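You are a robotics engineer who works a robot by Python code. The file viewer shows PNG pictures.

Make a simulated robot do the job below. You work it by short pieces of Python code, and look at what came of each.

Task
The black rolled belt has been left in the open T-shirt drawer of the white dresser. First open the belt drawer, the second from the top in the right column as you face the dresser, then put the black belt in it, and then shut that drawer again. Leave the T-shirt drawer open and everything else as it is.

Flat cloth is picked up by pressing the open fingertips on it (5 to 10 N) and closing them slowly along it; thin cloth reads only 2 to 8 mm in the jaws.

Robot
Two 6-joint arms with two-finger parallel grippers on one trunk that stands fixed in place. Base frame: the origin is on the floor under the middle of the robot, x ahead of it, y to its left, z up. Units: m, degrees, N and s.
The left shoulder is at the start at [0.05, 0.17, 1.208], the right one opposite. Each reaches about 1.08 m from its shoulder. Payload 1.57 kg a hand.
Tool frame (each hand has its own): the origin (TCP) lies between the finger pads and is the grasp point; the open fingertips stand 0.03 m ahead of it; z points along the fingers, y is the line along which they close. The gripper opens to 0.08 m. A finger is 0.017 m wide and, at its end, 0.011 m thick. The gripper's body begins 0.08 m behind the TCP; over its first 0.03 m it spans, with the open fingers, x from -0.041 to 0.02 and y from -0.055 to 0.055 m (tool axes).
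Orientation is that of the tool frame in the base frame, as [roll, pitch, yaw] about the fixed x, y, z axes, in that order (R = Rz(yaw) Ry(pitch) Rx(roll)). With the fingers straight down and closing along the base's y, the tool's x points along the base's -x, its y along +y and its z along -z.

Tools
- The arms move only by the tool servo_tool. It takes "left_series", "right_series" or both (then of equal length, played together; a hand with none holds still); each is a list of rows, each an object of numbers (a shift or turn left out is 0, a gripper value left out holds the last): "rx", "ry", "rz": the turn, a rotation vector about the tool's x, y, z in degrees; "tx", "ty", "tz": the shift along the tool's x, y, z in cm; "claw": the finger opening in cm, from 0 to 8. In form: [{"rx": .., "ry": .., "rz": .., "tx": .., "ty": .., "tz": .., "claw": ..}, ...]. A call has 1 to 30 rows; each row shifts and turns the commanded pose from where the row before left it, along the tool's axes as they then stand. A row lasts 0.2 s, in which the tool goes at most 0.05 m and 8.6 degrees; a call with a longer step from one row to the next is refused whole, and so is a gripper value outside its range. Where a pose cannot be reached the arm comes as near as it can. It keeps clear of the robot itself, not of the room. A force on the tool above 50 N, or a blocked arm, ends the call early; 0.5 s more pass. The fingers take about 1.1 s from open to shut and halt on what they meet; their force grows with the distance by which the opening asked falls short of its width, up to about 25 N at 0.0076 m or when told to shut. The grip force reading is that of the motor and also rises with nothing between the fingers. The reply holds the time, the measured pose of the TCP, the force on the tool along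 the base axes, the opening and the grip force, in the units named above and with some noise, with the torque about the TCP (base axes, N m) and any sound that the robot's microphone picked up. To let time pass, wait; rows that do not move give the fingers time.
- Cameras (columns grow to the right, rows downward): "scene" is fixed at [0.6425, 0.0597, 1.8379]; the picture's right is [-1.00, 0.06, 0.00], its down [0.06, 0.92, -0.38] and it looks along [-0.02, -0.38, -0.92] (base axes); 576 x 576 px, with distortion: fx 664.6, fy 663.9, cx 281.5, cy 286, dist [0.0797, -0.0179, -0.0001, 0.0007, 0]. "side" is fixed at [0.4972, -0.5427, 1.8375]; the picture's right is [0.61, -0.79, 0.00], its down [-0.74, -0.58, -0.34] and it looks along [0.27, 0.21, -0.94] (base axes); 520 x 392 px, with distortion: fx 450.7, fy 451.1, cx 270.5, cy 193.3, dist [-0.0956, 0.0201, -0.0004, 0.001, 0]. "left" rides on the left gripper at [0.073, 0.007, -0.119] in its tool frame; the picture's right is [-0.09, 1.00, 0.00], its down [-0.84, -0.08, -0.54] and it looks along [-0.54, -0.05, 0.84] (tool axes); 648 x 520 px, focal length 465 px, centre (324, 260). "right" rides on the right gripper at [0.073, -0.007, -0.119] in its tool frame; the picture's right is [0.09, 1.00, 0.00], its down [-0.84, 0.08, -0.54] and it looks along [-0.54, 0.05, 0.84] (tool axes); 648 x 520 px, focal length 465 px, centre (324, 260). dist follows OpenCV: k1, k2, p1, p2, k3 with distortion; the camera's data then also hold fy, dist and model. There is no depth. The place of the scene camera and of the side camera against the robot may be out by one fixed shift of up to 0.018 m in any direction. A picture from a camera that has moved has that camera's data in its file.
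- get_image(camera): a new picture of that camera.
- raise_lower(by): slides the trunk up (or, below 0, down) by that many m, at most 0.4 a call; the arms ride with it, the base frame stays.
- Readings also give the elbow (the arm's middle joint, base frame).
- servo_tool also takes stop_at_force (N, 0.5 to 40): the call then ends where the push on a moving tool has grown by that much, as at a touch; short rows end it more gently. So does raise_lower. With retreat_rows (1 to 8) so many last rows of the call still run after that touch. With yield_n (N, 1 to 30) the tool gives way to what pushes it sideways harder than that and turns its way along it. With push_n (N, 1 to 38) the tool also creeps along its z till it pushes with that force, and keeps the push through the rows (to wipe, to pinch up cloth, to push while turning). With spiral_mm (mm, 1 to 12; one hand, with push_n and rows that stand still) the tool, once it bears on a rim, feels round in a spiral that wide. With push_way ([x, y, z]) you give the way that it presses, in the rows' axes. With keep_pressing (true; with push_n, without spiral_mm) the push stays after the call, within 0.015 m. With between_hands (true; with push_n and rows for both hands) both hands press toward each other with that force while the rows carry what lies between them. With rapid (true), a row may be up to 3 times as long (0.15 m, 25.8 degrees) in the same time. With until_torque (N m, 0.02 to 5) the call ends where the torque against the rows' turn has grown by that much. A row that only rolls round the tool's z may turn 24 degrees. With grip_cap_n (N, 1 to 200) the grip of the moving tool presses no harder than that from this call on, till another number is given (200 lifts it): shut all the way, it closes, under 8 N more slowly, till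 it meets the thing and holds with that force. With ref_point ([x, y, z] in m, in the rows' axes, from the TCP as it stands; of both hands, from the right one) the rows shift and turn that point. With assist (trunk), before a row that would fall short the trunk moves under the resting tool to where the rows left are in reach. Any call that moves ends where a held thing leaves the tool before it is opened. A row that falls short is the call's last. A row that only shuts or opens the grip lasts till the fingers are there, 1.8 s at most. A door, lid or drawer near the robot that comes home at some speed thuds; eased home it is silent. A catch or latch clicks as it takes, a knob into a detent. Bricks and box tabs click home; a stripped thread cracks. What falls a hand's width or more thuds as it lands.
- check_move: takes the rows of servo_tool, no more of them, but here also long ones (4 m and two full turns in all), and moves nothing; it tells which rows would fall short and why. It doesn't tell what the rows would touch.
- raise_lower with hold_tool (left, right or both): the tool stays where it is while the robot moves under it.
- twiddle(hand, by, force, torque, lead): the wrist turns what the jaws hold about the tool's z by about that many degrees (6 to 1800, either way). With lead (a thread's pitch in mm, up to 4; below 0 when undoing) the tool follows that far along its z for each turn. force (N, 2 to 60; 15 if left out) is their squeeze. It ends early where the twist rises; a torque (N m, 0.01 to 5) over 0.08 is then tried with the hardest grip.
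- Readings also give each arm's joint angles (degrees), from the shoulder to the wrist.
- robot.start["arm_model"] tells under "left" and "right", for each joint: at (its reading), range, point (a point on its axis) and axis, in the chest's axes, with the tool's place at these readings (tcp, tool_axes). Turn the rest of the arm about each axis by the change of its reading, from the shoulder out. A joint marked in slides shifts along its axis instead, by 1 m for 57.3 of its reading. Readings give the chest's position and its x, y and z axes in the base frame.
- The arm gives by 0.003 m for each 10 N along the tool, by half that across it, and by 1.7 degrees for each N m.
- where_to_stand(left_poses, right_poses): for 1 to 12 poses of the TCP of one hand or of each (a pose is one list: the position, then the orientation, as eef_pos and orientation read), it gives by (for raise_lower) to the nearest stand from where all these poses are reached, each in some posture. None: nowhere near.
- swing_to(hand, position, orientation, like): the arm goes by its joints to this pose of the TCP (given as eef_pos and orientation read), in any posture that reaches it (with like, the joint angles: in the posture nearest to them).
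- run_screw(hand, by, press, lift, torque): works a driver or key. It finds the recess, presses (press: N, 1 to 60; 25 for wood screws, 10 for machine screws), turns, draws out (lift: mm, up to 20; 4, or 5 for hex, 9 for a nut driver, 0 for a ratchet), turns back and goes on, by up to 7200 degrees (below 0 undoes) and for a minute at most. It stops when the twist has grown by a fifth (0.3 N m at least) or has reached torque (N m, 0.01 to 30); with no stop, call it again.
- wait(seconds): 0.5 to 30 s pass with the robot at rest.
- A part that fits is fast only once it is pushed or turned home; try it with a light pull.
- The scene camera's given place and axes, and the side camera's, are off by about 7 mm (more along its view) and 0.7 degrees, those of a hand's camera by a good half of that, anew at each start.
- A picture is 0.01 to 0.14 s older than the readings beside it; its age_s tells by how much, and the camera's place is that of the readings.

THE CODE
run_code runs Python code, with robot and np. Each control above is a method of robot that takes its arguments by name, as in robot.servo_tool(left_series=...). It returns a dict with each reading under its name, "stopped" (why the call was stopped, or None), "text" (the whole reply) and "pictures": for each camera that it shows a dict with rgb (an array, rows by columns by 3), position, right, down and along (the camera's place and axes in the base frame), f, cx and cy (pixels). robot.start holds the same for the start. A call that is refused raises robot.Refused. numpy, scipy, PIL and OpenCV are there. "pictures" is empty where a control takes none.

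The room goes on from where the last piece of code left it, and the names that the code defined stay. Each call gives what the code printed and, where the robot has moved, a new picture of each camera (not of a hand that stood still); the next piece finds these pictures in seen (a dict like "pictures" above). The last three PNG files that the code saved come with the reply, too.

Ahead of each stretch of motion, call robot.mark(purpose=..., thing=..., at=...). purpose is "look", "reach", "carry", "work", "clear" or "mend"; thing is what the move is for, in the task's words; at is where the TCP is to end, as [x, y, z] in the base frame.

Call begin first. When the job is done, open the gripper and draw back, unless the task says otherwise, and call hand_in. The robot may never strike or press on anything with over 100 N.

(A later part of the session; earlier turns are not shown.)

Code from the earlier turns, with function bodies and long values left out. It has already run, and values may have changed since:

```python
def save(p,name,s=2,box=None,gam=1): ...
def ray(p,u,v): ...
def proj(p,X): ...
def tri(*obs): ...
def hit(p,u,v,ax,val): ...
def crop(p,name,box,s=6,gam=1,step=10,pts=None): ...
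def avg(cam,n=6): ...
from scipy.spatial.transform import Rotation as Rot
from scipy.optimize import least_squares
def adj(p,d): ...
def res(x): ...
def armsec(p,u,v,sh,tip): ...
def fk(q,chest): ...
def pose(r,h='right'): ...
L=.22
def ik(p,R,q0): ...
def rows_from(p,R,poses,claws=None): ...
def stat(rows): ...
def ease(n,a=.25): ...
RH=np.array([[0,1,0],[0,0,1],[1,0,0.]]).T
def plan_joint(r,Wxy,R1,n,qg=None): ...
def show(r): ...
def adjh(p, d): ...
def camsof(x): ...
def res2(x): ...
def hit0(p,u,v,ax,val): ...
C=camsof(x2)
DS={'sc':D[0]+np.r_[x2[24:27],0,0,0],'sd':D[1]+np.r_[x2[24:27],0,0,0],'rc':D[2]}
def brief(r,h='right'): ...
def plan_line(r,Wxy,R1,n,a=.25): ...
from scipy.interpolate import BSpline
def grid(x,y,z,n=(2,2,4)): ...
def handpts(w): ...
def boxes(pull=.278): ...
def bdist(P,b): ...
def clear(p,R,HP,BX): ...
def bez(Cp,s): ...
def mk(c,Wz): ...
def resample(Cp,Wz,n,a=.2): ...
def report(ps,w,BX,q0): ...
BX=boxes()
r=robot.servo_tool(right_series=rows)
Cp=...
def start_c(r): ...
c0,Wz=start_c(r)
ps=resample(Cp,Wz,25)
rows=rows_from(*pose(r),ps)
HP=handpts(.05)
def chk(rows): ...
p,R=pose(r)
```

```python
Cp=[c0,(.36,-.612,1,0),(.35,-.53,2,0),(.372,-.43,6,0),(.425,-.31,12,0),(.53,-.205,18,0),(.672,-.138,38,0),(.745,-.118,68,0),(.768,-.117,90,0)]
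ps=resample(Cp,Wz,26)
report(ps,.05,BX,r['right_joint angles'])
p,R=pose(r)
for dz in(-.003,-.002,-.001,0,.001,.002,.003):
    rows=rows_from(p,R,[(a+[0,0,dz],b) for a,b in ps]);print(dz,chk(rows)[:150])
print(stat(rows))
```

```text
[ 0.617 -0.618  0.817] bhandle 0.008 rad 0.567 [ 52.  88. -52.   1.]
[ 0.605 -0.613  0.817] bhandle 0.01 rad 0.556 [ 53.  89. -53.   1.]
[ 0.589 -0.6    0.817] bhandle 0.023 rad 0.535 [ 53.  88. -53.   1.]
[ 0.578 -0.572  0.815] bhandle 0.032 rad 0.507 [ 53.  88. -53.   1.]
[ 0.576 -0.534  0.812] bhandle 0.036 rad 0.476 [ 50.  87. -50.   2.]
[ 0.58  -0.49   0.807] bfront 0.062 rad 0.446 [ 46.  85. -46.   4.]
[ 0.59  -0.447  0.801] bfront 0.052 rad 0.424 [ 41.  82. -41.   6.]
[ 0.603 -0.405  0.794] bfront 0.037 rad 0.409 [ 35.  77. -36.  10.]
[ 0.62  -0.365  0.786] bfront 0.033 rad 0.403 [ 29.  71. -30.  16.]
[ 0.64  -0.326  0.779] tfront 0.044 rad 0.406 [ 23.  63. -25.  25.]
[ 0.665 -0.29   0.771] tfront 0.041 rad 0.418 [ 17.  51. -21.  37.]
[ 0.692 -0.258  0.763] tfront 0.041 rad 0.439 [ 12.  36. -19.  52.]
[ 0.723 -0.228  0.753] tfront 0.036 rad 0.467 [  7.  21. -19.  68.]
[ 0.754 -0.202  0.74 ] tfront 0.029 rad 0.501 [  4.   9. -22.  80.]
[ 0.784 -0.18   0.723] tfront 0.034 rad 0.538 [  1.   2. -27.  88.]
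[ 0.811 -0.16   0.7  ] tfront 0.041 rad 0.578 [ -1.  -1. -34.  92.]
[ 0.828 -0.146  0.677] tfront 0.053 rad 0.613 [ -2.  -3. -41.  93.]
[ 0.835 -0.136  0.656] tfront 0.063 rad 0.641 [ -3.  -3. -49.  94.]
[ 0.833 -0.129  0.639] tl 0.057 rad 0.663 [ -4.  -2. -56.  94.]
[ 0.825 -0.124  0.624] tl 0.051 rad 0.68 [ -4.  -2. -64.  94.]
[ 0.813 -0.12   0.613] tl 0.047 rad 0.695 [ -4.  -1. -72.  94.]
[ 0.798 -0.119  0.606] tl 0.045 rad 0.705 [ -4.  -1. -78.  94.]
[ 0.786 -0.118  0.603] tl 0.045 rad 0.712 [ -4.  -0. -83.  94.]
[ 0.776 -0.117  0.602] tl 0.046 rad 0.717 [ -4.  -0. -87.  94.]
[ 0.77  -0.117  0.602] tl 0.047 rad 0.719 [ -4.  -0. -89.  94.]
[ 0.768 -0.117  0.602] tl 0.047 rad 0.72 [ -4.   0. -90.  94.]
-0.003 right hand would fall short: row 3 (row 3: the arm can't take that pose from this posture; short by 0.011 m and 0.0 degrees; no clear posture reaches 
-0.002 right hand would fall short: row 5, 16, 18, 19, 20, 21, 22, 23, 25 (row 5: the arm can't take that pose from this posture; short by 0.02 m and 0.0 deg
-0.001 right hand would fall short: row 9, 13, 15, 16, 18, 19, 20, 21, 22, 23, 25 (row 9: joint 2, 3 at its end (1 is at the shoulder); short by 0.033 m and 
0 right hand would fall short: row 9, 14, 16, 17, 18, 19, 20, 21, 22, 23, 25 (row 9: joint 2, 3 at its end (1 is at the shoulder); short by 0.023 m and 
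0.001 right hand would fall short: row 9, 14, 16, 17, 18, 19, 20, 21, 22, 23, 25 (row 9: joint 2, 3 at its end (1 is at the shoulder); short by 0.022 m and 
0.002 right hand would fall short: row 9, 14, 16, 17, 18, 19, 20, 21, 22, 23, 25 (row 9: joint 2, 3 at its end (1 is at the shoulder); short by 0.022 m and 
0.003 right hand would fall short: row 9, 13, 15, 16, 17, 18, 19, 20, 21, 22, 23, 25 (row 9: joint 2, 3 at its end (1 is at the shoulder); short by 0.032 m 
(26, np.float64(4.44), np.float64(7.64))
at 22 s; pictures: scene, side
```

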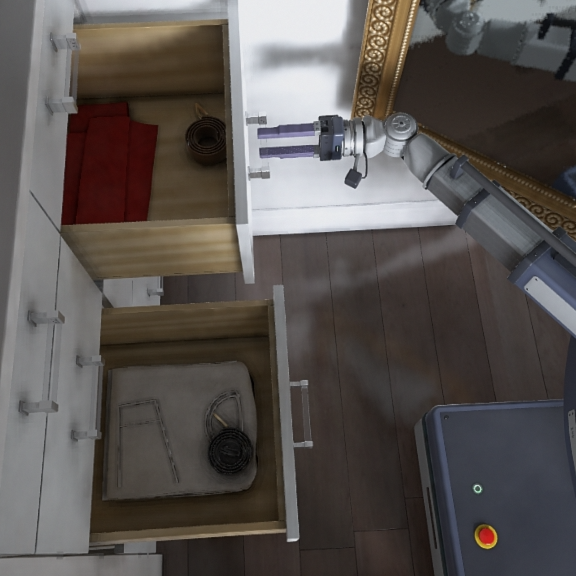

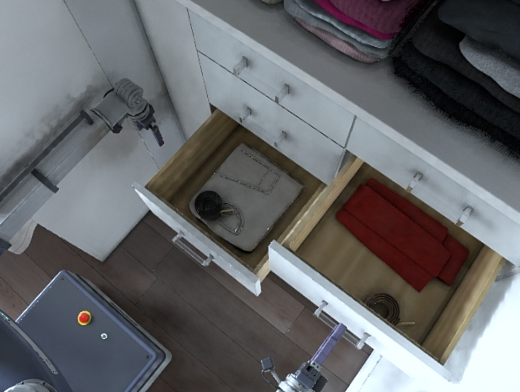

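```python
def optimise(Cp,Wz,BX,w,cmin=.03,skip=(.12,1.0),keys=None,it=40):
    Cp=np.array(Cp,float);HP=handpts(w);sc_=np.array([.01,.01,2.6,2.6]);ss=np.linspace(0,1,41)
    BXs={k:BX[k] for k in (keys or BX)}
    def build(v): C_=Cp.copy();C_[1:-1]+=v.reshape(-1,4)*sc_;return C_
    def f(v):
        C_=build(v);c=bez(C_,ss);out=[]
        for s,k in zip(ss,c):
            p,R=mk(k,Wz);d=min(clear(p,R,HP,BXs).values())
            need=cmin*min(1,s/skip[0]) if s<skip[1] else cmin*(1-s)/(1-skip[1]+1e-9)
            out+=[max(0,need-d)*1500,max(0,.422-np.hypot(k[0]-.05,k[1]+.17))*1500]
        out+=list(v*.3)+list((np.diff(c,2,axis=0)/sc_).ravel()*2)
        return np.array(out)
    return build(least_squares(f,np.zeros(4*(len(Cp)-2)),max_nfev=it,diff_step=None).x)
Co=optimise(Cp,Wz,BX,.05,keys=['bfront','bhandle','tfront','tr','tl','hl2','bleft'],it=15);print(Co.round(3))
ps=resample(Co,Wz,26)
report(ps,.05,BX,r['right_joint angles'])
for dz in(-.001,0,.001,.002):
    rows=rows_from(p,R,[(a+[0,0,dz],b) for a,b in ps]);print(dz,chk(rows)[:150])
print(stat(rows))
```

```text
[[ 4.0100e-01 -6.1900e-01  1.2000e+00  0.0000e+00]
 [ 3.7000e-01 -6.0200e-01  1.2200e+00  3.3700e-01]
 [ 3.4600e-01 -5.3000e-01  2.0140e+00  1.2650e+00]
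 [ 3.7600e-01 -4.4300e-01  5.5810e+00  9.7770e+00]
 [ 4.4000e-01 -3.4300e-01  1.0740e+01  5.1710e+00]
 [ 5.2300e-01 -2.0600e-01  1.6377e+01  1.1000e-01]
 [ 6.6700e-01 -1.3800e-01  3.9057e+01  4.2000e-02]
 [ 7.4000e-01 -1.2100e-01  7.0400e+01 -1.9000e-02]
 [ 7.6800e-01 -1.1700e-01  9.0000e+01  0.0000e+00]]
[ 0.618 -0.616  0.817] bhandle 0.009 rad 0.566 [ 52.  88. -52.   1.]
[ 0.607 -0.608  0.817] bhandle 0.009 rad 0.554 [ 52.  88. -53.   1.]
[ 0.594 -0.592  0.816] bhandle 0.019 rad 0.533 [ 53.  88. -53.   1.]
[ 0.583 -0.564  0.815] bhandle 0.028 rad 0.506 [ 52.  88. -53.   1.]
[ 0.577 -0.526  0.813] bhandle 0.039 rad 0.477 [ 50.  87. -52.   2.]
[ 0.579 -0.481  0.809] bfront 0.063 rad 0.452 [ 47.  86. -51.   3.]
[ 0.589 -0.438  0.803] bfront 0.052 rad 0.435 [ 42.  84. -49.   4.]
[ 0.606 -0.397  0.797] bfront 0.034 rad 0.425 [ 37.  81. -45.   7.]
[ 0.627 -0.361  0.79 ] bfront 0.037 rad 0.422 [ 31.  77. -39.  11.]
[ 0.65  -0.329  0.783] tfront 0.05 rad 0.425 [ 25.  71. -32.  17.]
[ 0.673 -0.297  0.776] tfront 0.047 rad 0.432 [ 19.  62. -26.  26.]
[ 0.697 -0.265  0.769] tfront 0.046 rad 0.446 [ 14.  49. -21.  40.]
[ 0.722 -0.234  0.759] tfront 0.039 rad 0.466 [  9.  31. -19.  58.]
[ 0.749 -0.207  0.745] tfront 0.031 rad 0.495 [  5.  14. -21.  75.]
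[ 0.778 -0.183  0.726] tfront 0.032 rad 0.53 [  1.   4. -26.  86.]
[ 0.803 -0.163  0.702] tfront 0.037 rad 0.569 [ -1.  -1. -33.  91.]
[ 0.819 -0.149  0.678] tfront 0.045 rad 0.603 [ -2.  -2. -41.  93.]
[ 0.825 -0.139  0.657] tfront 0.054 rad 0.63 [ -3.  -2. -49.  94.]
[ 0.824 -0.132  0.639] tl 0.059 rad 0.653 [ -3.  -2. -56.  94.]
[ 0.817 -0.126  0.624] tl 0.053 rad 0.672 [ -4.  -2. -64.  94.]
[ 0.806 -0.123  0.613] tl 0.048 rad 0.688 [ -4.  -1. -72.  94.]
[ 0.794 -0.12   0.606] tl 0.046 rad 0.701 [ -4.  -1. -78.  94.]
[ 0.783 -0.118  0.603] tl 0.046 rad 0.71 [ -4.  -0. -83.  94.]
[ 0.775 -0.118  0.602] tl 0.046 rad 0.716 [ -4.  -0. -87.  94.]
[ 0.77  -0.117  0.602] tl 0.047 rad 0.719 [ -4.  -0. -89.  94.]
[ 0.768 -0.117  0.602] tl 0.047 rad 0.72 [ -4.   0. -90.  94.]
-0.001 every row is in reach
0 every row is in reach
0.001 every row is in reach
0.002 right hand would fall short: row 16, 21, 23 (row 16: the arm can't take that pose from this posture; short by 0.009 m and 2.0 degrees; another posture
(26, np.float64(4.46), np.float64(7.69))
at 22 s; pictures: scene, side
```

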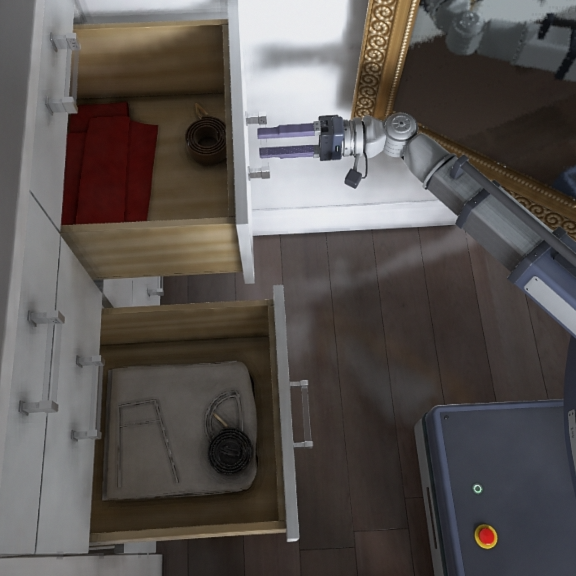

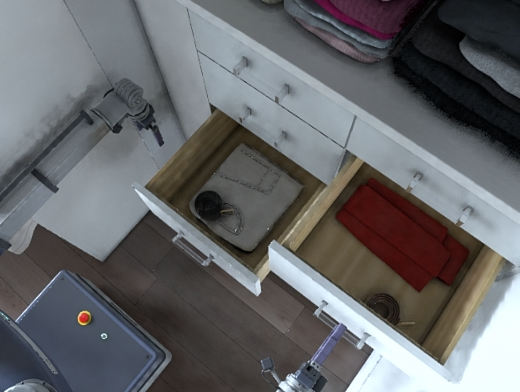

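```python
rows=rows_from(p,R,ps)
robot.mark(purpose='reach',thing='black belt',at=[.768,-.117,.566])
r=robot.servo_tool(right_series=rows);brief(r)
```

```text
t 28.0 stopped None pos [0.7695, -0.1182, 0.6004] ori [180.0, 0.1, 89.7] F [-0.3, -0.6, -0.4] M [-0.01, -0.02, -0.02] w 0.0499 g 0.0 q [-4.2, 0.0, 9.6, 8.7, -0.1, -89.9, 94.4] chest 0.8206 LF [-0.2, 0.4, -0.3]
at 28 s; pictures: scene, right, side
```

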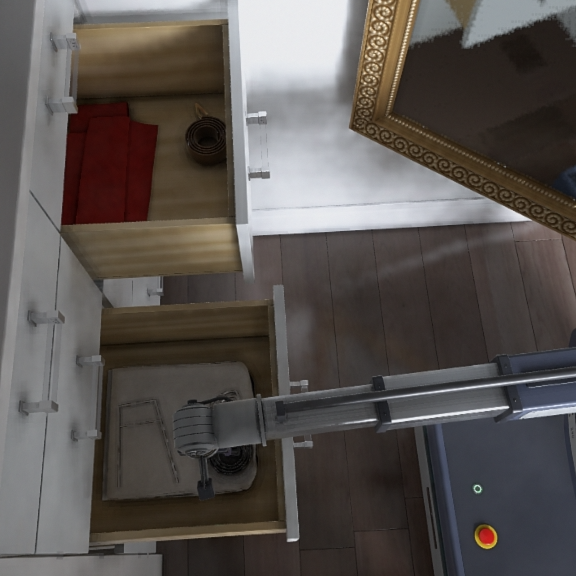

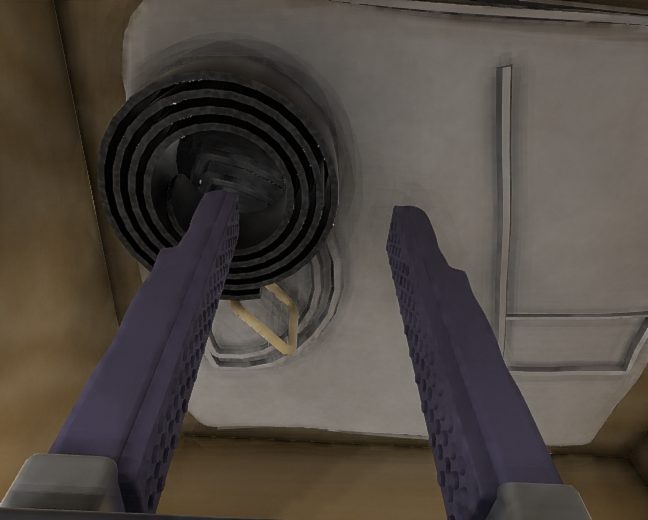

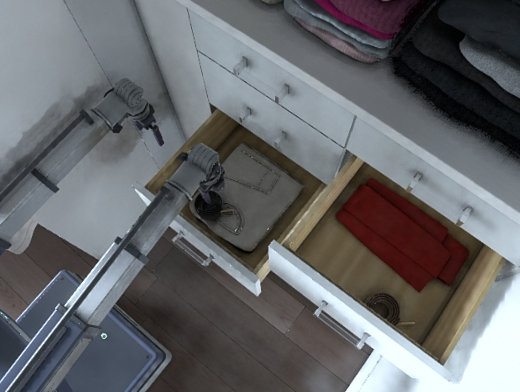

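```python
rc2=avg('right',4);H=adjh(rc2,DS['rc'])
p,R=pose(r)
for nm,cam in(('adj',H),('raw',rc2)):
  for z in(.558,):
    print(nm,z,'outer',[hit(cam,*uv,2,z)[:2].tolist() for uv in[(100,175),(336,190),(212,72),(240,288)]])
    print(nm,z,'inner',[hit(cam,*uv,2,z)[:2].tolist() for uv in[(151,185),(292,195),(215,130),(240,251)]])
    print(' tips',[hit(cam,*uv,2,p[2]-.03)[:2].tolist() for uv in[(238,193),(394,207)]])
print('s3',tri((H,505,66),(C['sc'],176.7,481.3),(C['sd'],220,175)))
a=np.linspace(0,2*np.pi,40)
pts=np.vstack([np.c_[.737+k*np.cos(a),-.117+k*np.sin(a),0*a+.558] for k in(.04,.022)]+[p+grid((-.0085,.0085),(s*.025,s*.036),(.03,.03),(2,2,1))@R.T+[0,0,dz] for s in(1,-1) for dz in(0,-.012)])
crop(H,'a.png',(80,40,460,380),3,.55,20,proj(H,pts))
```

```text
adj 0.558 outer [[0.6928, -0.1138], [0.7746, -0.1124], [0.7327, -0.0766], [0.7404, -0.1583]]
adj 0.558 inner [[0.7099, -0.1161], [0.7592, -0.1157], [0.7329, -0.0946], [0.7406, -0.1407]]
 tips [[0.7421, -0.1106], [0.7934, -0.1113]]
raw 0.558 outer [[0.6864, -0.1173], [0.7741, -0.1156], [0.7292, -0.0774], [0.7376, -0.1649]]
raw 0.558 inner [[0.7048, -0.1197], [0.7577, -0.1191], [0.7295, -0.0966], [0.7378, -0.146]]
 tips [[0.7392, -0.1142], [0.7945, -0.1148]]
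s3 (array([ 0.8399, -0.0743,  0.5143]), [0.0013, 0.0013, 0.0007])
at 28 s; pictures: a.png
```

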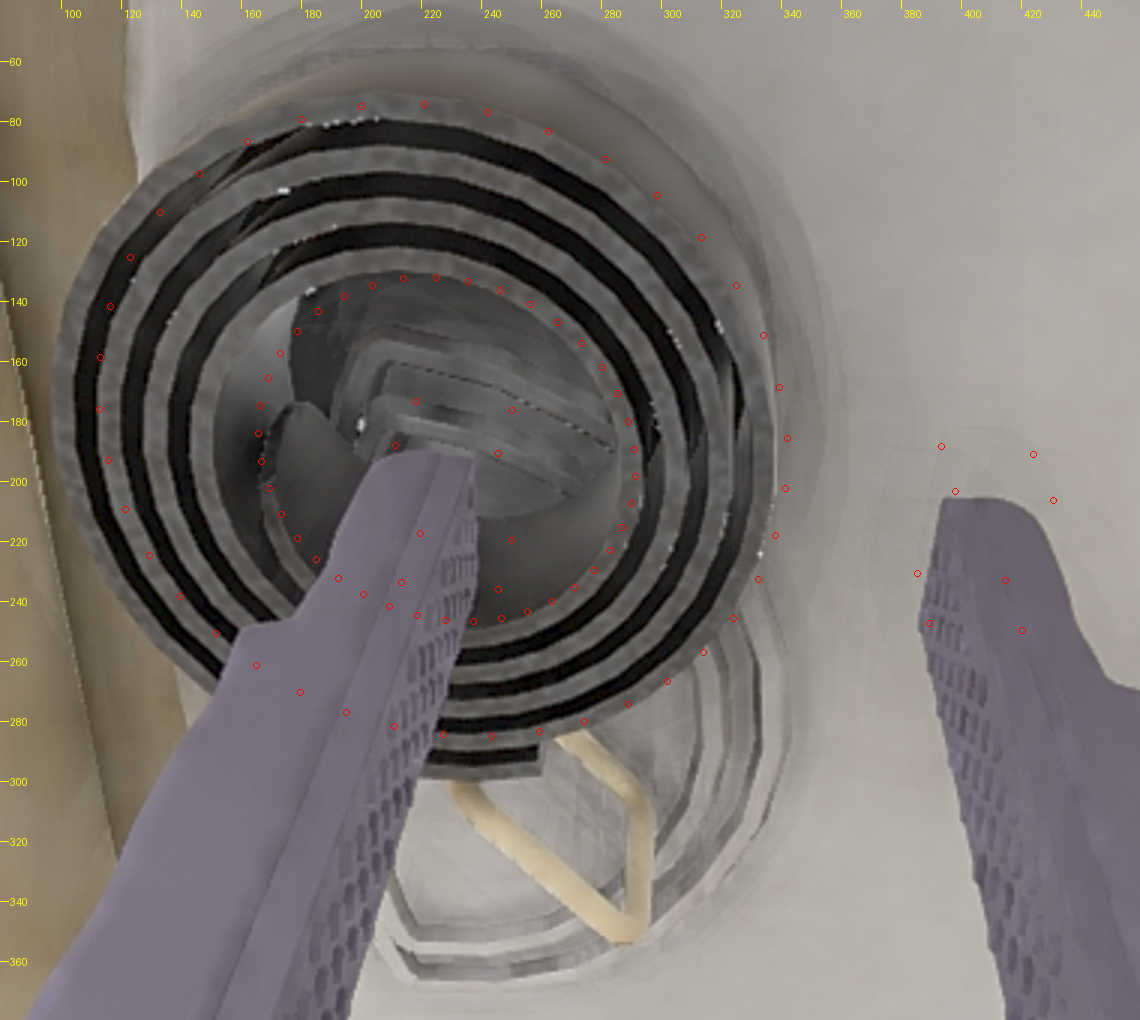

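```python
robot.mark(purpose='reach',thing='black belt',at=[.769,-.118,.564])
r=robot.raise_lower(by=-.036,stop_at_force=5);brief(r)
if not r['stopped']:
    r=robot.servo_tool(right_series=[{'claw':0}]);brief(r)
```

```text
t 30.8 stopped None pos [0.7702, -0.1193, 0.5637] ori [180.0, 0.1, 89.7] F [0.3, -0.3, -0.3] M [0.0, 0.0, -0.01] w 0.0499 g 0.0 q [-4.1, 0.0, 9.6, 8.7, -0.1, -89.9, 94.3] chest 0.7849 LF [-0.2, -0.5, -0.7]
t 35.9 stopped None pos [0.7701, -0.1192, 0.5638] ori [180.0, 0.2, 89.7] F [-0.6, -0.1, -0.2] M [0.03, -0.01, 0.0] w 0.0344 g 24.8 q [-4.2, 0.0, 9.6, 8.8, -0.2, -90.0, 94.4] chest 0.785 LF [0.8, 0.6, 0.1]
at 36 s; pictures: scene, right, left, side
```

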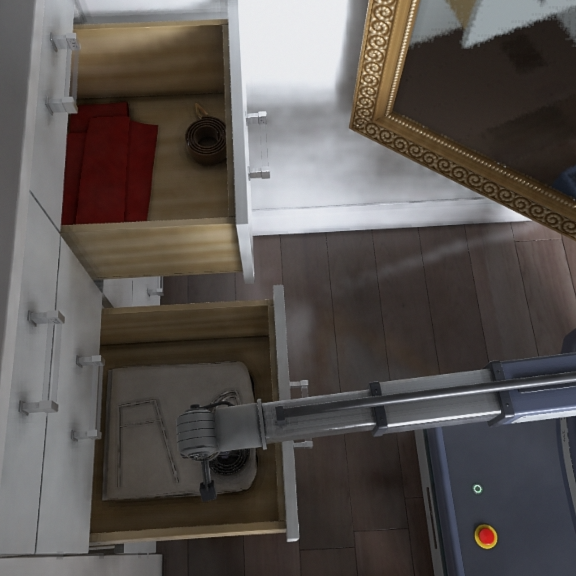

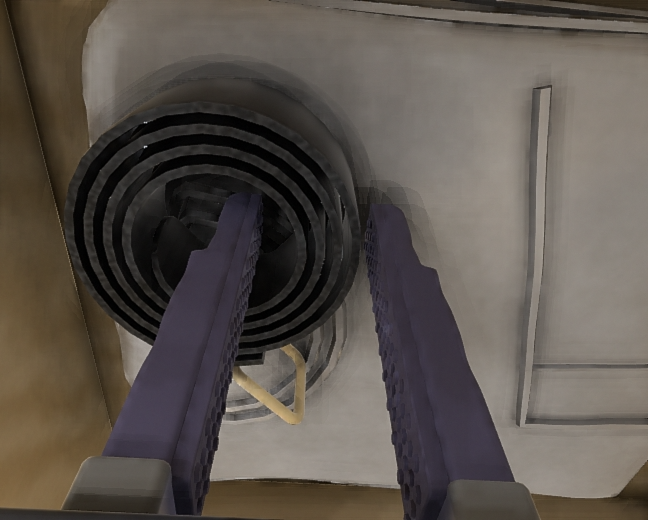

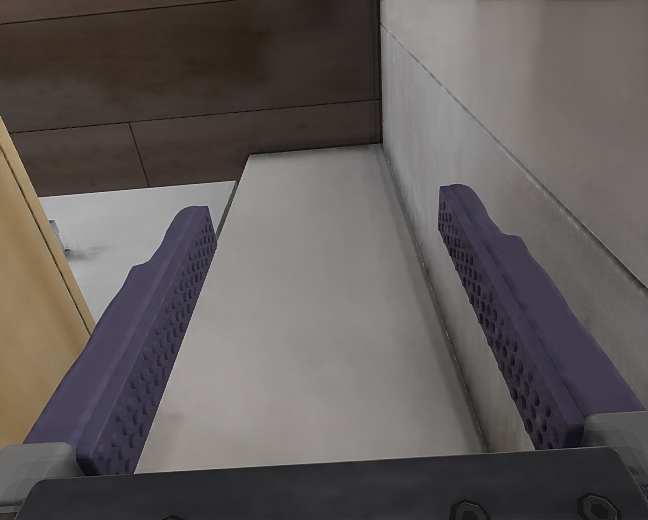

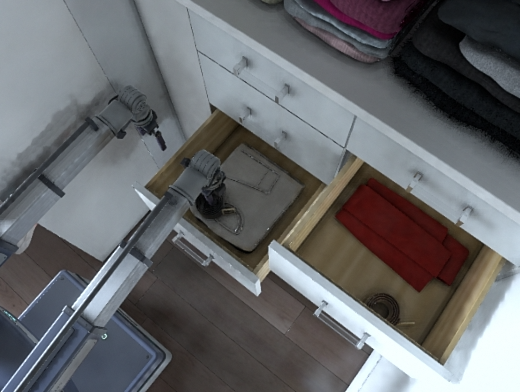

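```python
rc3=avg('right',4);H3=adjh(rc3,DS['rc'])
p,R=pose(r)
for z in(.558,.552,.546):
    print(z,'outer',[hit(H3,*uv,2,z)[:2].tolist() for uv in[(65,225),(358,240),(205,101),(250,348)]])
    print(z,'inner',[hit(H3,*uv,2,z)[:2].tolist() for uv in[(130,235),(305,245),(212,173)]])
    print(z,'before outer',[hit(H,*uv,2,z)[:2].tolist() for uv in[(97,175),(338,190),(212,70),(240,288)]])
print(' tips',[hit(H3,*uv,2,p[2]-.03)[:2].tolist() for uv in[(262,195),(372,205)]])
print('buckle corner',tri((H,290,352),(H3,298,422)),'s3',tri((H,505,66),(H3,542,87)))
crop(H3,'a.png',(50,60,460,440),3,.55,20)
```

```text
0.558 outer [[0.6972, -0.1128], [0.7788, -0.1107], [0.7375, -0.0757], [0.7483, -0.1551]]
0.558 inner [[0.7147, -0.1145], [0.7639, -0.1137], [0.7384, -0.0939]]
0.558 before outer [[0.6917, -0.1139], [0.7753, -0.1123], [0.7327, -0.076], [0.7404, -0.1583]]
0.552 outer [[0.6937, -0.1164], [0.7796, -0.1142], [0.7362, -0.0773], [0.7476, -0.1609]]
0.552 inner [[0.7121, -0.1182], [0.764, -0.1173], [0.7371, -0.0965]]
0.552 before outer [[0.6889, -0.1167], [0.7757, -0.115], [0.7315, -0.0773], [0.7395, -0.1628]]
0.546 outer [[0.6903, -0.12], [0.7805, -0.1177], [0.7349, -0.0789], [0.7468, -0.1667]]
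0.546 inner [[0.7096, -0.1219], [0.764, -0.1209], [0.7358, -0.0991]]
0.546 before outer [[0.686, -0.1194], [0.7762, -0.1177], [0.7303, -0.0785], [0.7386, -0.1674]]
 tips [[0.749, -0.1106], [0.7851, -0.1111]]
buckle corner (array([ 0.7643, -0.1883,  0.5611]), [0.0021, 0.0021]) s3 (array([ 0.843 , -0.0755,  0.5027]), [0.0002, 0.0002])
at 39 s; pictures: a.png
```

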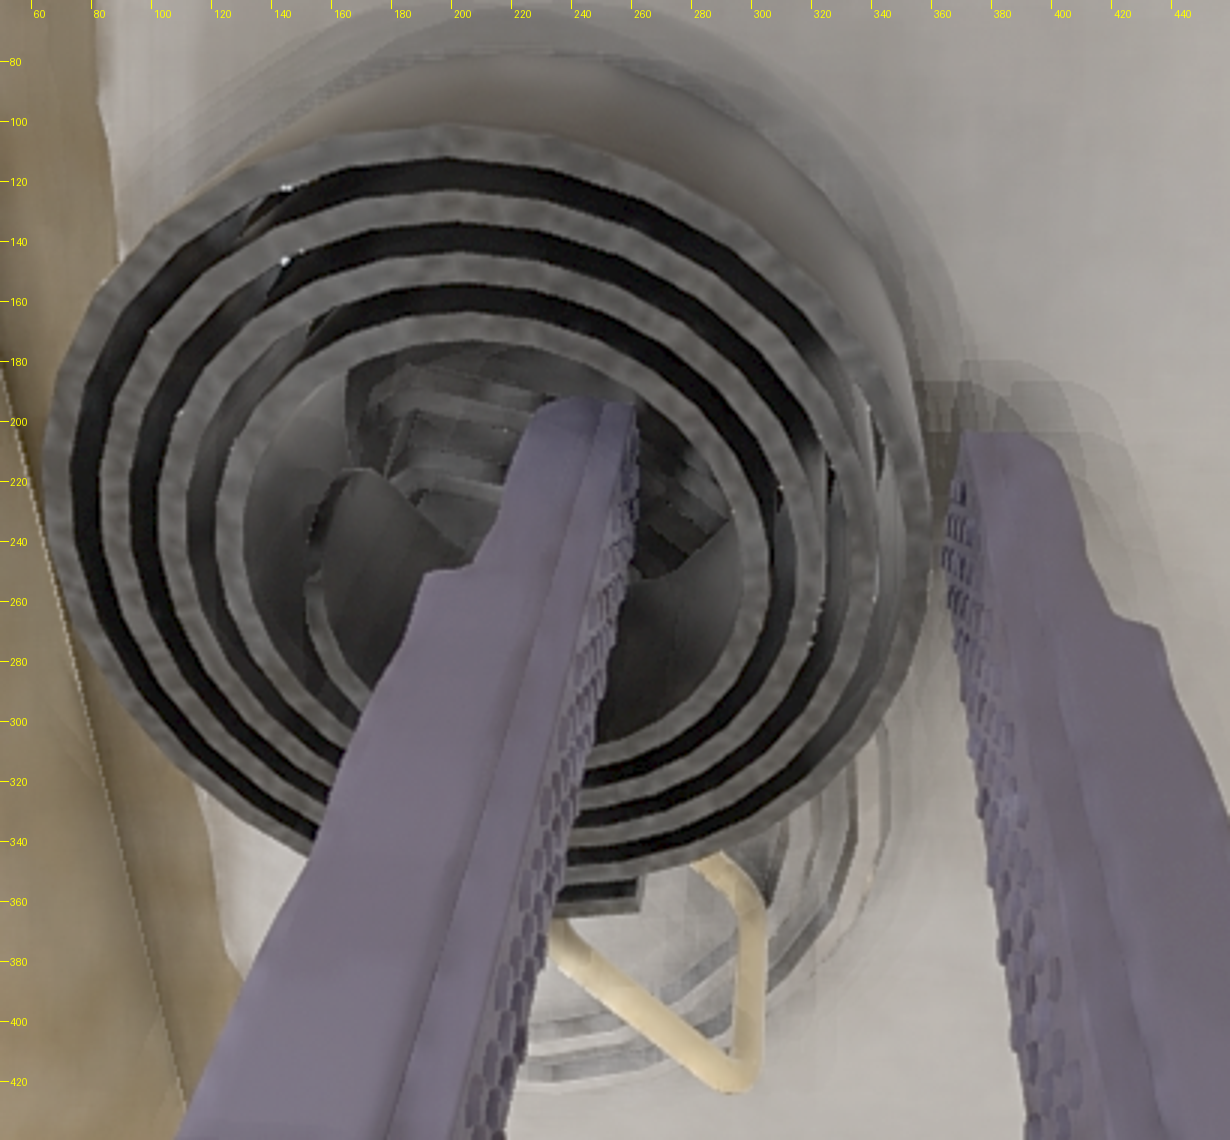

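```python
robot.mark(purpose='carry',thing='black belt',at=[.806,-.555,.768])
r=robot.raise_lower(by=.04);brief(r)
```

```text
t 39.9 stopped None pos [0.7693, -0.1187, 0.6043] ori [180.0, 0.1, 89.7] F [0.2, -0.1, -1.4] M [-0.02, 0.0, 0.0] w 0.0344 g 24.8 q [-4.2, 0.0, 9.6, 8.7, -0.1, -89.9, 94.4] chest 0.8263 LF [-0.3, -0.4, -0.5]
at 40 s; pictures: scene, right, left, side
```

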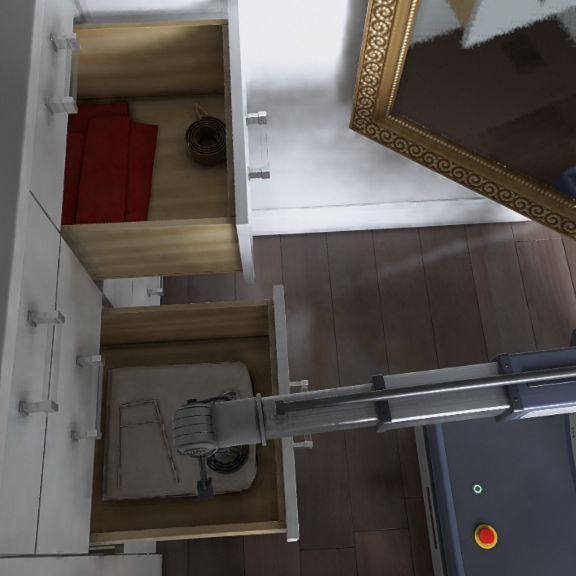

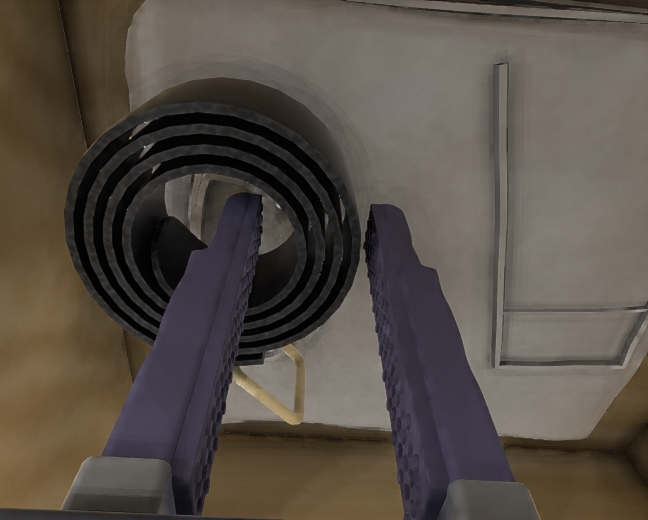

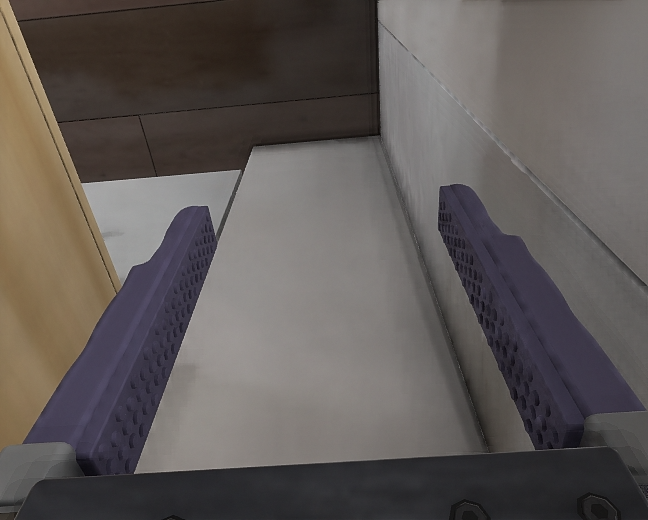

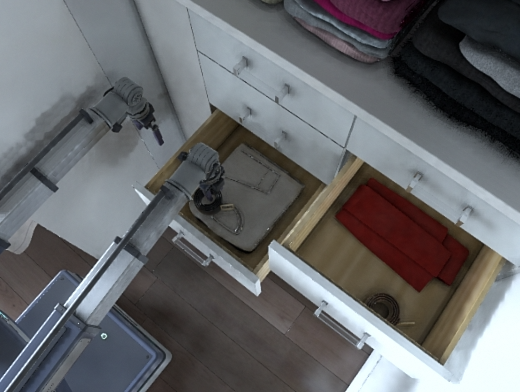

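```python
RD=Rot.from_euler('y',90,degrees=True).as_matrix()@RH
robot.mark(purpose='carry',thing='black belt',at=[.806,-.553,.768])
r=robot.raise_lower(by=.4);brief(r)
if not r['stopped'] and r['right_width']>.03:
    ps=plan_line(r,[.806,-.553],RD,18,.3);rows=rows_from(*pose(r),ps);t=chk(rows);print(stat(rows),t)
    if t.startswith('every'):
        r=robot.servo_tool(right_series=rows);brief(r)
```

```text
t 45.3 stopped None pos [0.7706, -0.1187, 1.0039] ori [180.0, 0.1, 89.7] F [0.6, -0.1, -2.3] M [-0.01, -0.06, -0.01] w 0.0344 g 24.8 q [-4.2, 0.0, 9.6, 8.8, -0.1, -89.9, 94.4] chest 1.2244 LF [-0.4, 0.3, 0.2]
(18, np.float64(3.45), np.float64(0.03)) every row is in reach
t 49.6 stopped None pos [0.8079, -0.5522, 1.0035] ori [180.0, -0.1, 90.3] F [0.5, -0.6, -1.4] M [0.03, -0.05, -0.02] w 0.0344 g 25.1 q [26.8, 0.0, 13.2, 12.4, 0.1, -89.9, 62.9] chest 1.2235 LF [0.6, -0.7, 1.0]
at 50 s; pictures: scene, right, left, side
```

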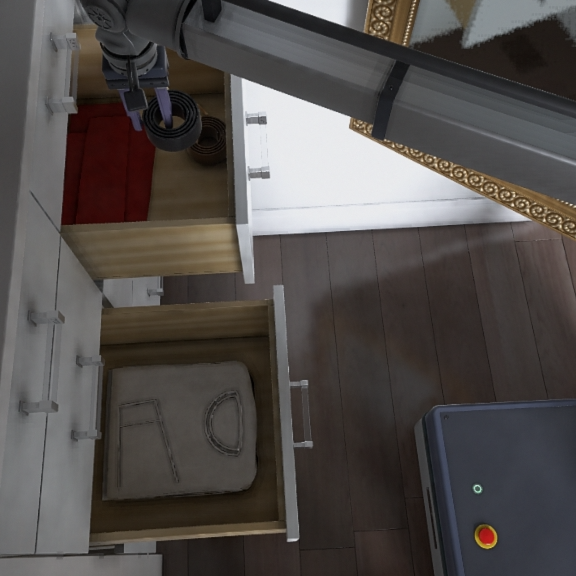

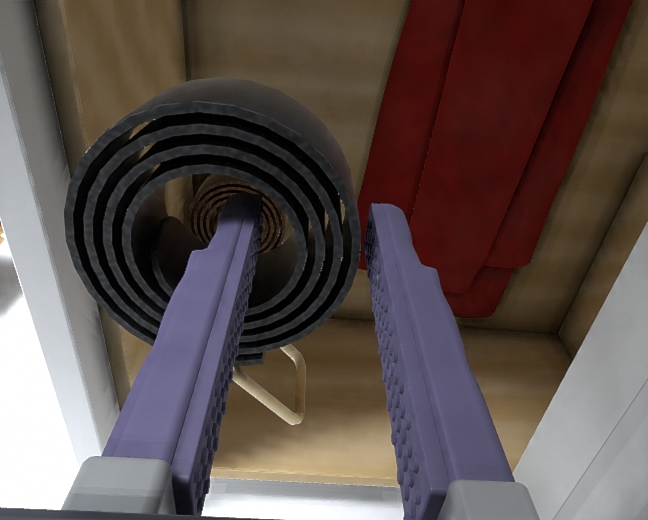

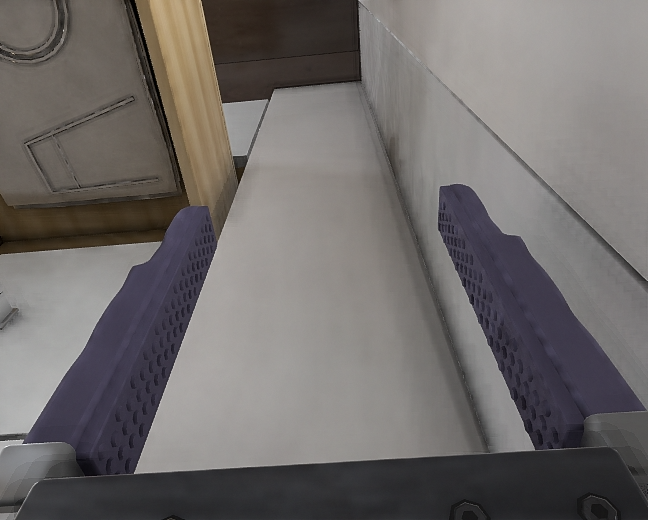

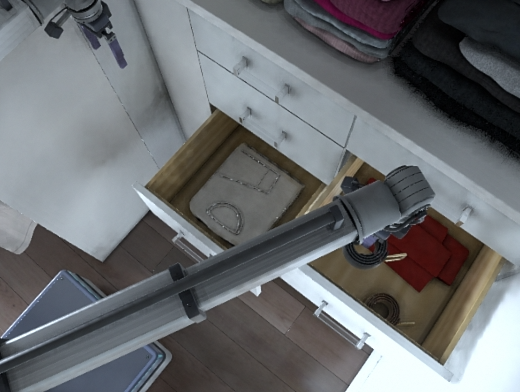

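```python
A=adj(avg('scene',3),DS['sc']);B=adj(avg('side',3),DS['sd'])
crop(A,'a.png',(90,0,250,170),6,.6,10)
crop(B,'b.png',(310,155,450,285),7,.7,10)
p,R=pose(r)
print(tri((A,135,102),(B,349,185)))
print('belt front bottom',hit(A,174,151.5,1,p[1]+.002+.041),'top',hit(A,172,137,1,p[1]+.002+.041))
```

```text
(array([ 0.8021, -0.4744,  1.1345]), [0.0001, 0.0001])
belt front bottom [ 0.7788 -0.5092  0.9689] top [ 0.776  -0.5092  1.0063]
at 53 s; pictures: a.png, b.png
```

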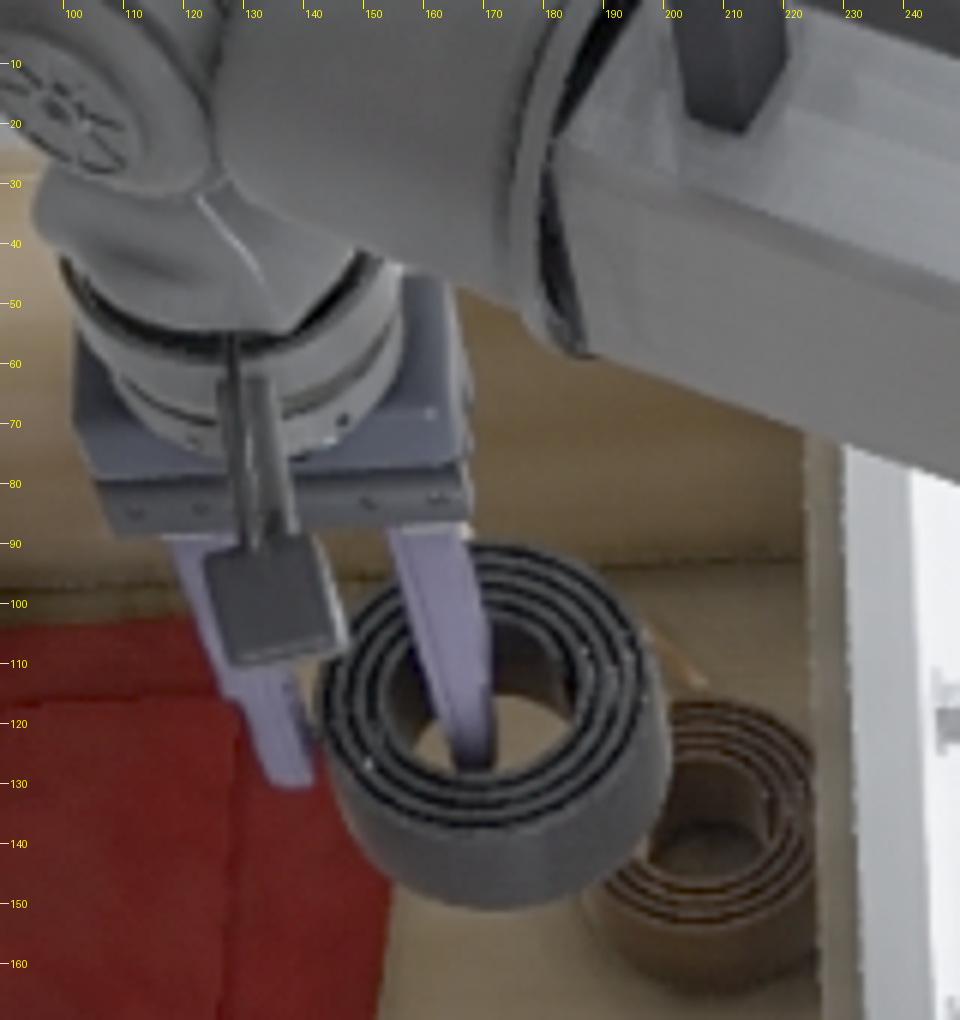

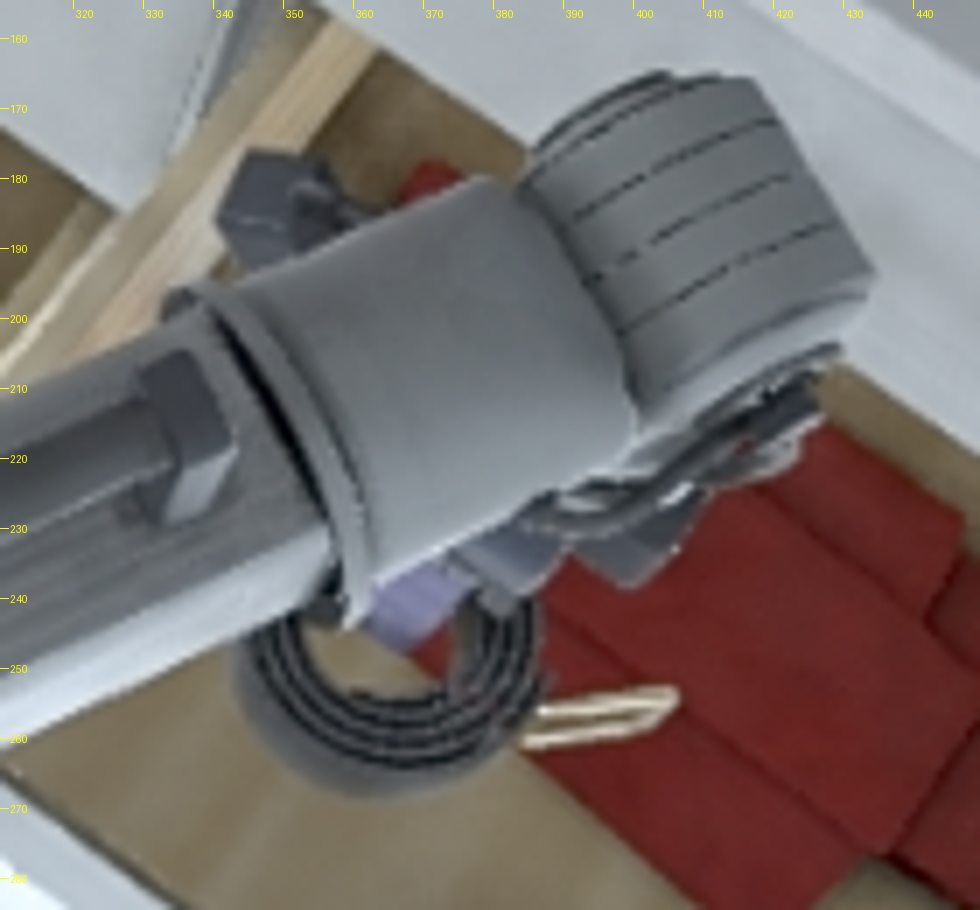

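```python
robot.mark(purpose='carry',thing='black belt',at=[.807,-.553,.762])
r=robot.raise_lower(by=-.22);brief(r)
if not r['stopped'] and abs(r['right_wrist_force'][2])<4:
    r=robot.raise_lower(by=-.032,stop_at_force=3);brief(r)
```

```text
t 56.2 stopped None pos [0.8077, -0.5538, 0.7841] ori [180.0, -0.1, 90.3] F [-0.2, -0.4, -1.2] M [0.0, -0.03, -0.01] w 0.0342 g 25.0 q [26.8, 0.0, 13.2, 12.4, 0.0, -89.9, 62.8] chest 1.0054 LF [0.3, -0.5, 0.4]
t 58.5 stopped the force on the tool changed by as much as was asked; the commanded pose is now the measured one pos [0.8081, -0.5526, 0.7623] ori [-179.9, 0.1, 90.5] F [1.8, -0.5, 2.8] M [-0.05, -0.03, -0.02] w 0.0341 g 25.4 q [26.8, 0.0, 13.2, 12.4, -0.1, -89.9, 62.8] chest 0.9835 LF [-0.4, 0.8, 0.0]
  > stopped: the force on the tool changed by as much as was asked; the commanded pose is now the measured one
at 59 s; pictures: scene, right, left, side
```

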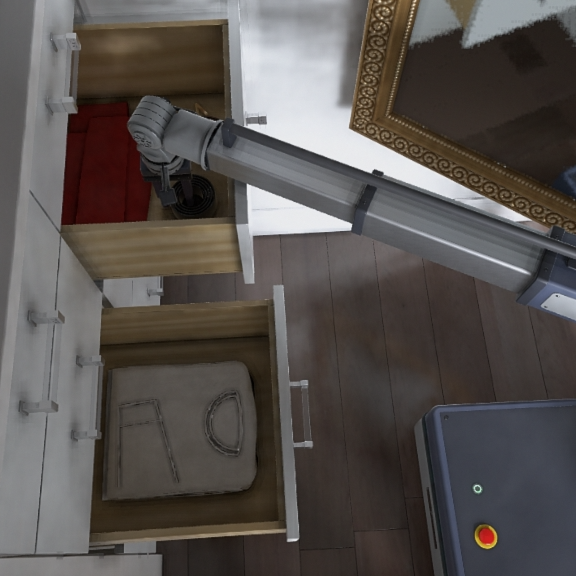

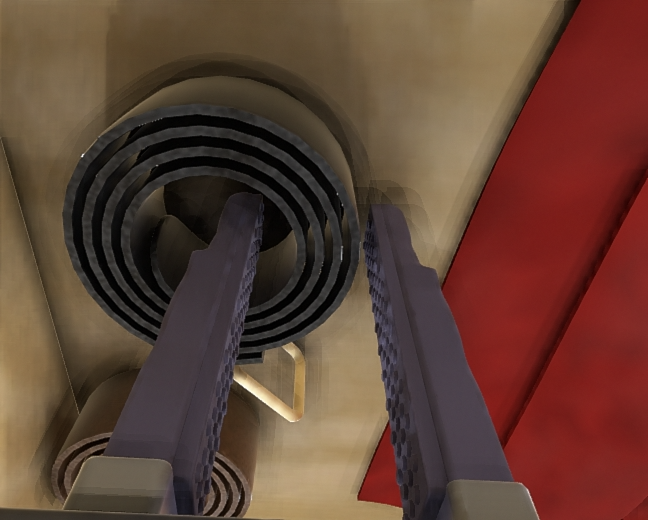

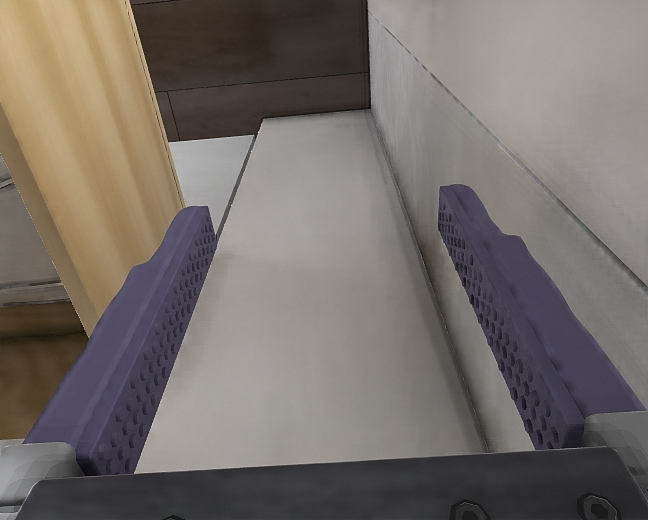

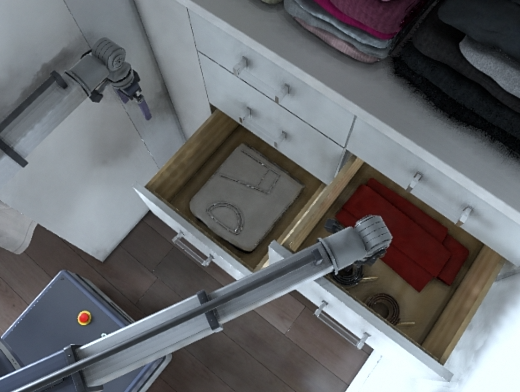

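```python
robot.mark(purpose='clear',thing='black belt',at=[.808,-.553,.805])
r=robot.servo_tool(right_series=[{'claw':4.6}]);brief(r)
r=robot.raise_lower(by=.043);brief(r)
c0,Wz=start_c(r);c0=(c0[0],c0[1],90,0);print(c0,Wz)
Cp=[c0,(.795,-.556,70,0),(.735,-.57,42,0),(.655,-.585,17,0),(.53,-.60,6,0),(.395,-.61,6,0),(.39,-.61,22,0),(.435,-.61,32,0)]
ps=resample(Cp,Wz,26)
report(ps,.046,BX,r['right_joint angles'])
```

```text
t 60.3 stopped None pos [0.8079, -0.5527, 0.7622] ori [-179.9, 0.1, 90.3] F [0.5, -0.7, -0.6] M [-0.06, 0.04, 0.0] w 0.0462 g 0.0 q [26.8, 0.0, 13.2, 12.4, -0.1, -90.0, 62.9] chest 0.9836 LF [-0.5, -0.2, -0.2]
t 61.5 stopped None pos [0.8064, -0.5532, 0.8044] ori [-179.9, 0.1, 90.3] F [0.0, 0.0, -0.1] M [0.04, -0.01, 0.03] w 0.0462 g 0.1 q [26.8, 0.0, 13.2, 12.4, -0.1, -90.0, 62.9] chest 1.0269 LF [1.0, -0.5, 0.0]
(np.float64(0.8067819565153997), np.float64(-0.5528140231429504), 90, 0) 1.024399329842357
[ 0.809 -0.553  0.804] bleft 0.018 rad 0.848 [ 27.   0. -89.  63.]
[ 0.815 -0.553  0.805] bleft 0.018 rad 0.847 [ 27.   1. -88.  63.]
[ 0.824 -0.554  0.805] bleft 0.019 rad 0.845 [ 27.   3. -85.  63.]
[ 0.837 -0.555  0.808] bleft 0.02 rad 0.842 [ 27.   5. -81.  62.]
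[ 0.852 -0.556  0.812] bleft 0.021 rad 0.837 [ 27.   7. -76.  62.]
[ 0.866 -0.558  0.82 ] bleft 0.023 rad 0.831 [ 28.  11. -71.  60.]
[ 0.878 -0.561  0.831] dresser 0.023 rad 0.823 [ 28.  14. -65.  59.]
[ 0.886 -0.564  0.843] dresser 0.014 rad 0.813 [ 29.  19. -60.  56.]
[ 0.891 -0.567  0.859] dresser 0.01 rad 0.802 [ 30.  23. -55.  53.]
[ 0.893 -0.57   0.876] dresser 0.009 rad 0.79 [ 30.  29. -51.  49.]
[ 0.891 -0.574  0.895] dresser 0.012 rad 0.776 [ 31.  36. -46.  44.]
[ 0.884 -0.578  0.916] dresser 0.021 rad 0.761 [ 32.  43. -43.  38.]
[ 0.869 -0.582  0.938] bfront 0.024 rad 0.742 [ 34.  52. -40.  31.]
[ 0.843 -0.587  0.96 ] bfront 0.007 rad 0.717 [ 36.  62. -39.  22.]
[ 0.811 -0.592  0.977] bfront 0.007 rad 0.69 [ 38.  70. -39.  16.]
[ 0.776 -0.596  0.988] bfront 0.01 rad 0.664 [ 40.  75. -41.  11.]
[ 0.74  -0.6    0.995] bfront 0.023 rad 0.638 [ 42.  79. -43.   8.]
[ 0.703 -0.603  0.999] bfront 0.023 rad 0.614 [ 45.  81. -45.   7.]
[ 0.666 -0.606  0.997] bfront 0.017 rad 0.59 [ 48.  80. -48.   7.]
[ 0.631 -0.608  0.985] bfront 0.022 rad 0.57 [ 50.  77. -51.   9.]
[ 0.61  -0.61   0.962] bfront 0.042 rad 0.562 [ 52.  69. -53.  13.]
[ 0.608 -0.61   0.942] bfront 0.034 rad 0.565 [ 51.  62. -55.  17.]
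[ 0.611 -0.61   0.926] bfront 0.023 rad 0.571 [ 50.  57. -55.  20.]
[ 0.616 -0.61   0.916] bfront 0.014 rad 0.578 [ 50.  53. -56.  23.]
[ 0.62 -0.61  0.91] bfront 0.009 rad 0.583 [ 49.  51. -56.  24.]
[ 0.622 -0.61   0.908] bfront 0.007 rad 0.585 [ 49.  50. -56.  25.]
at 62 s; pictures: scene, right, left, side
```

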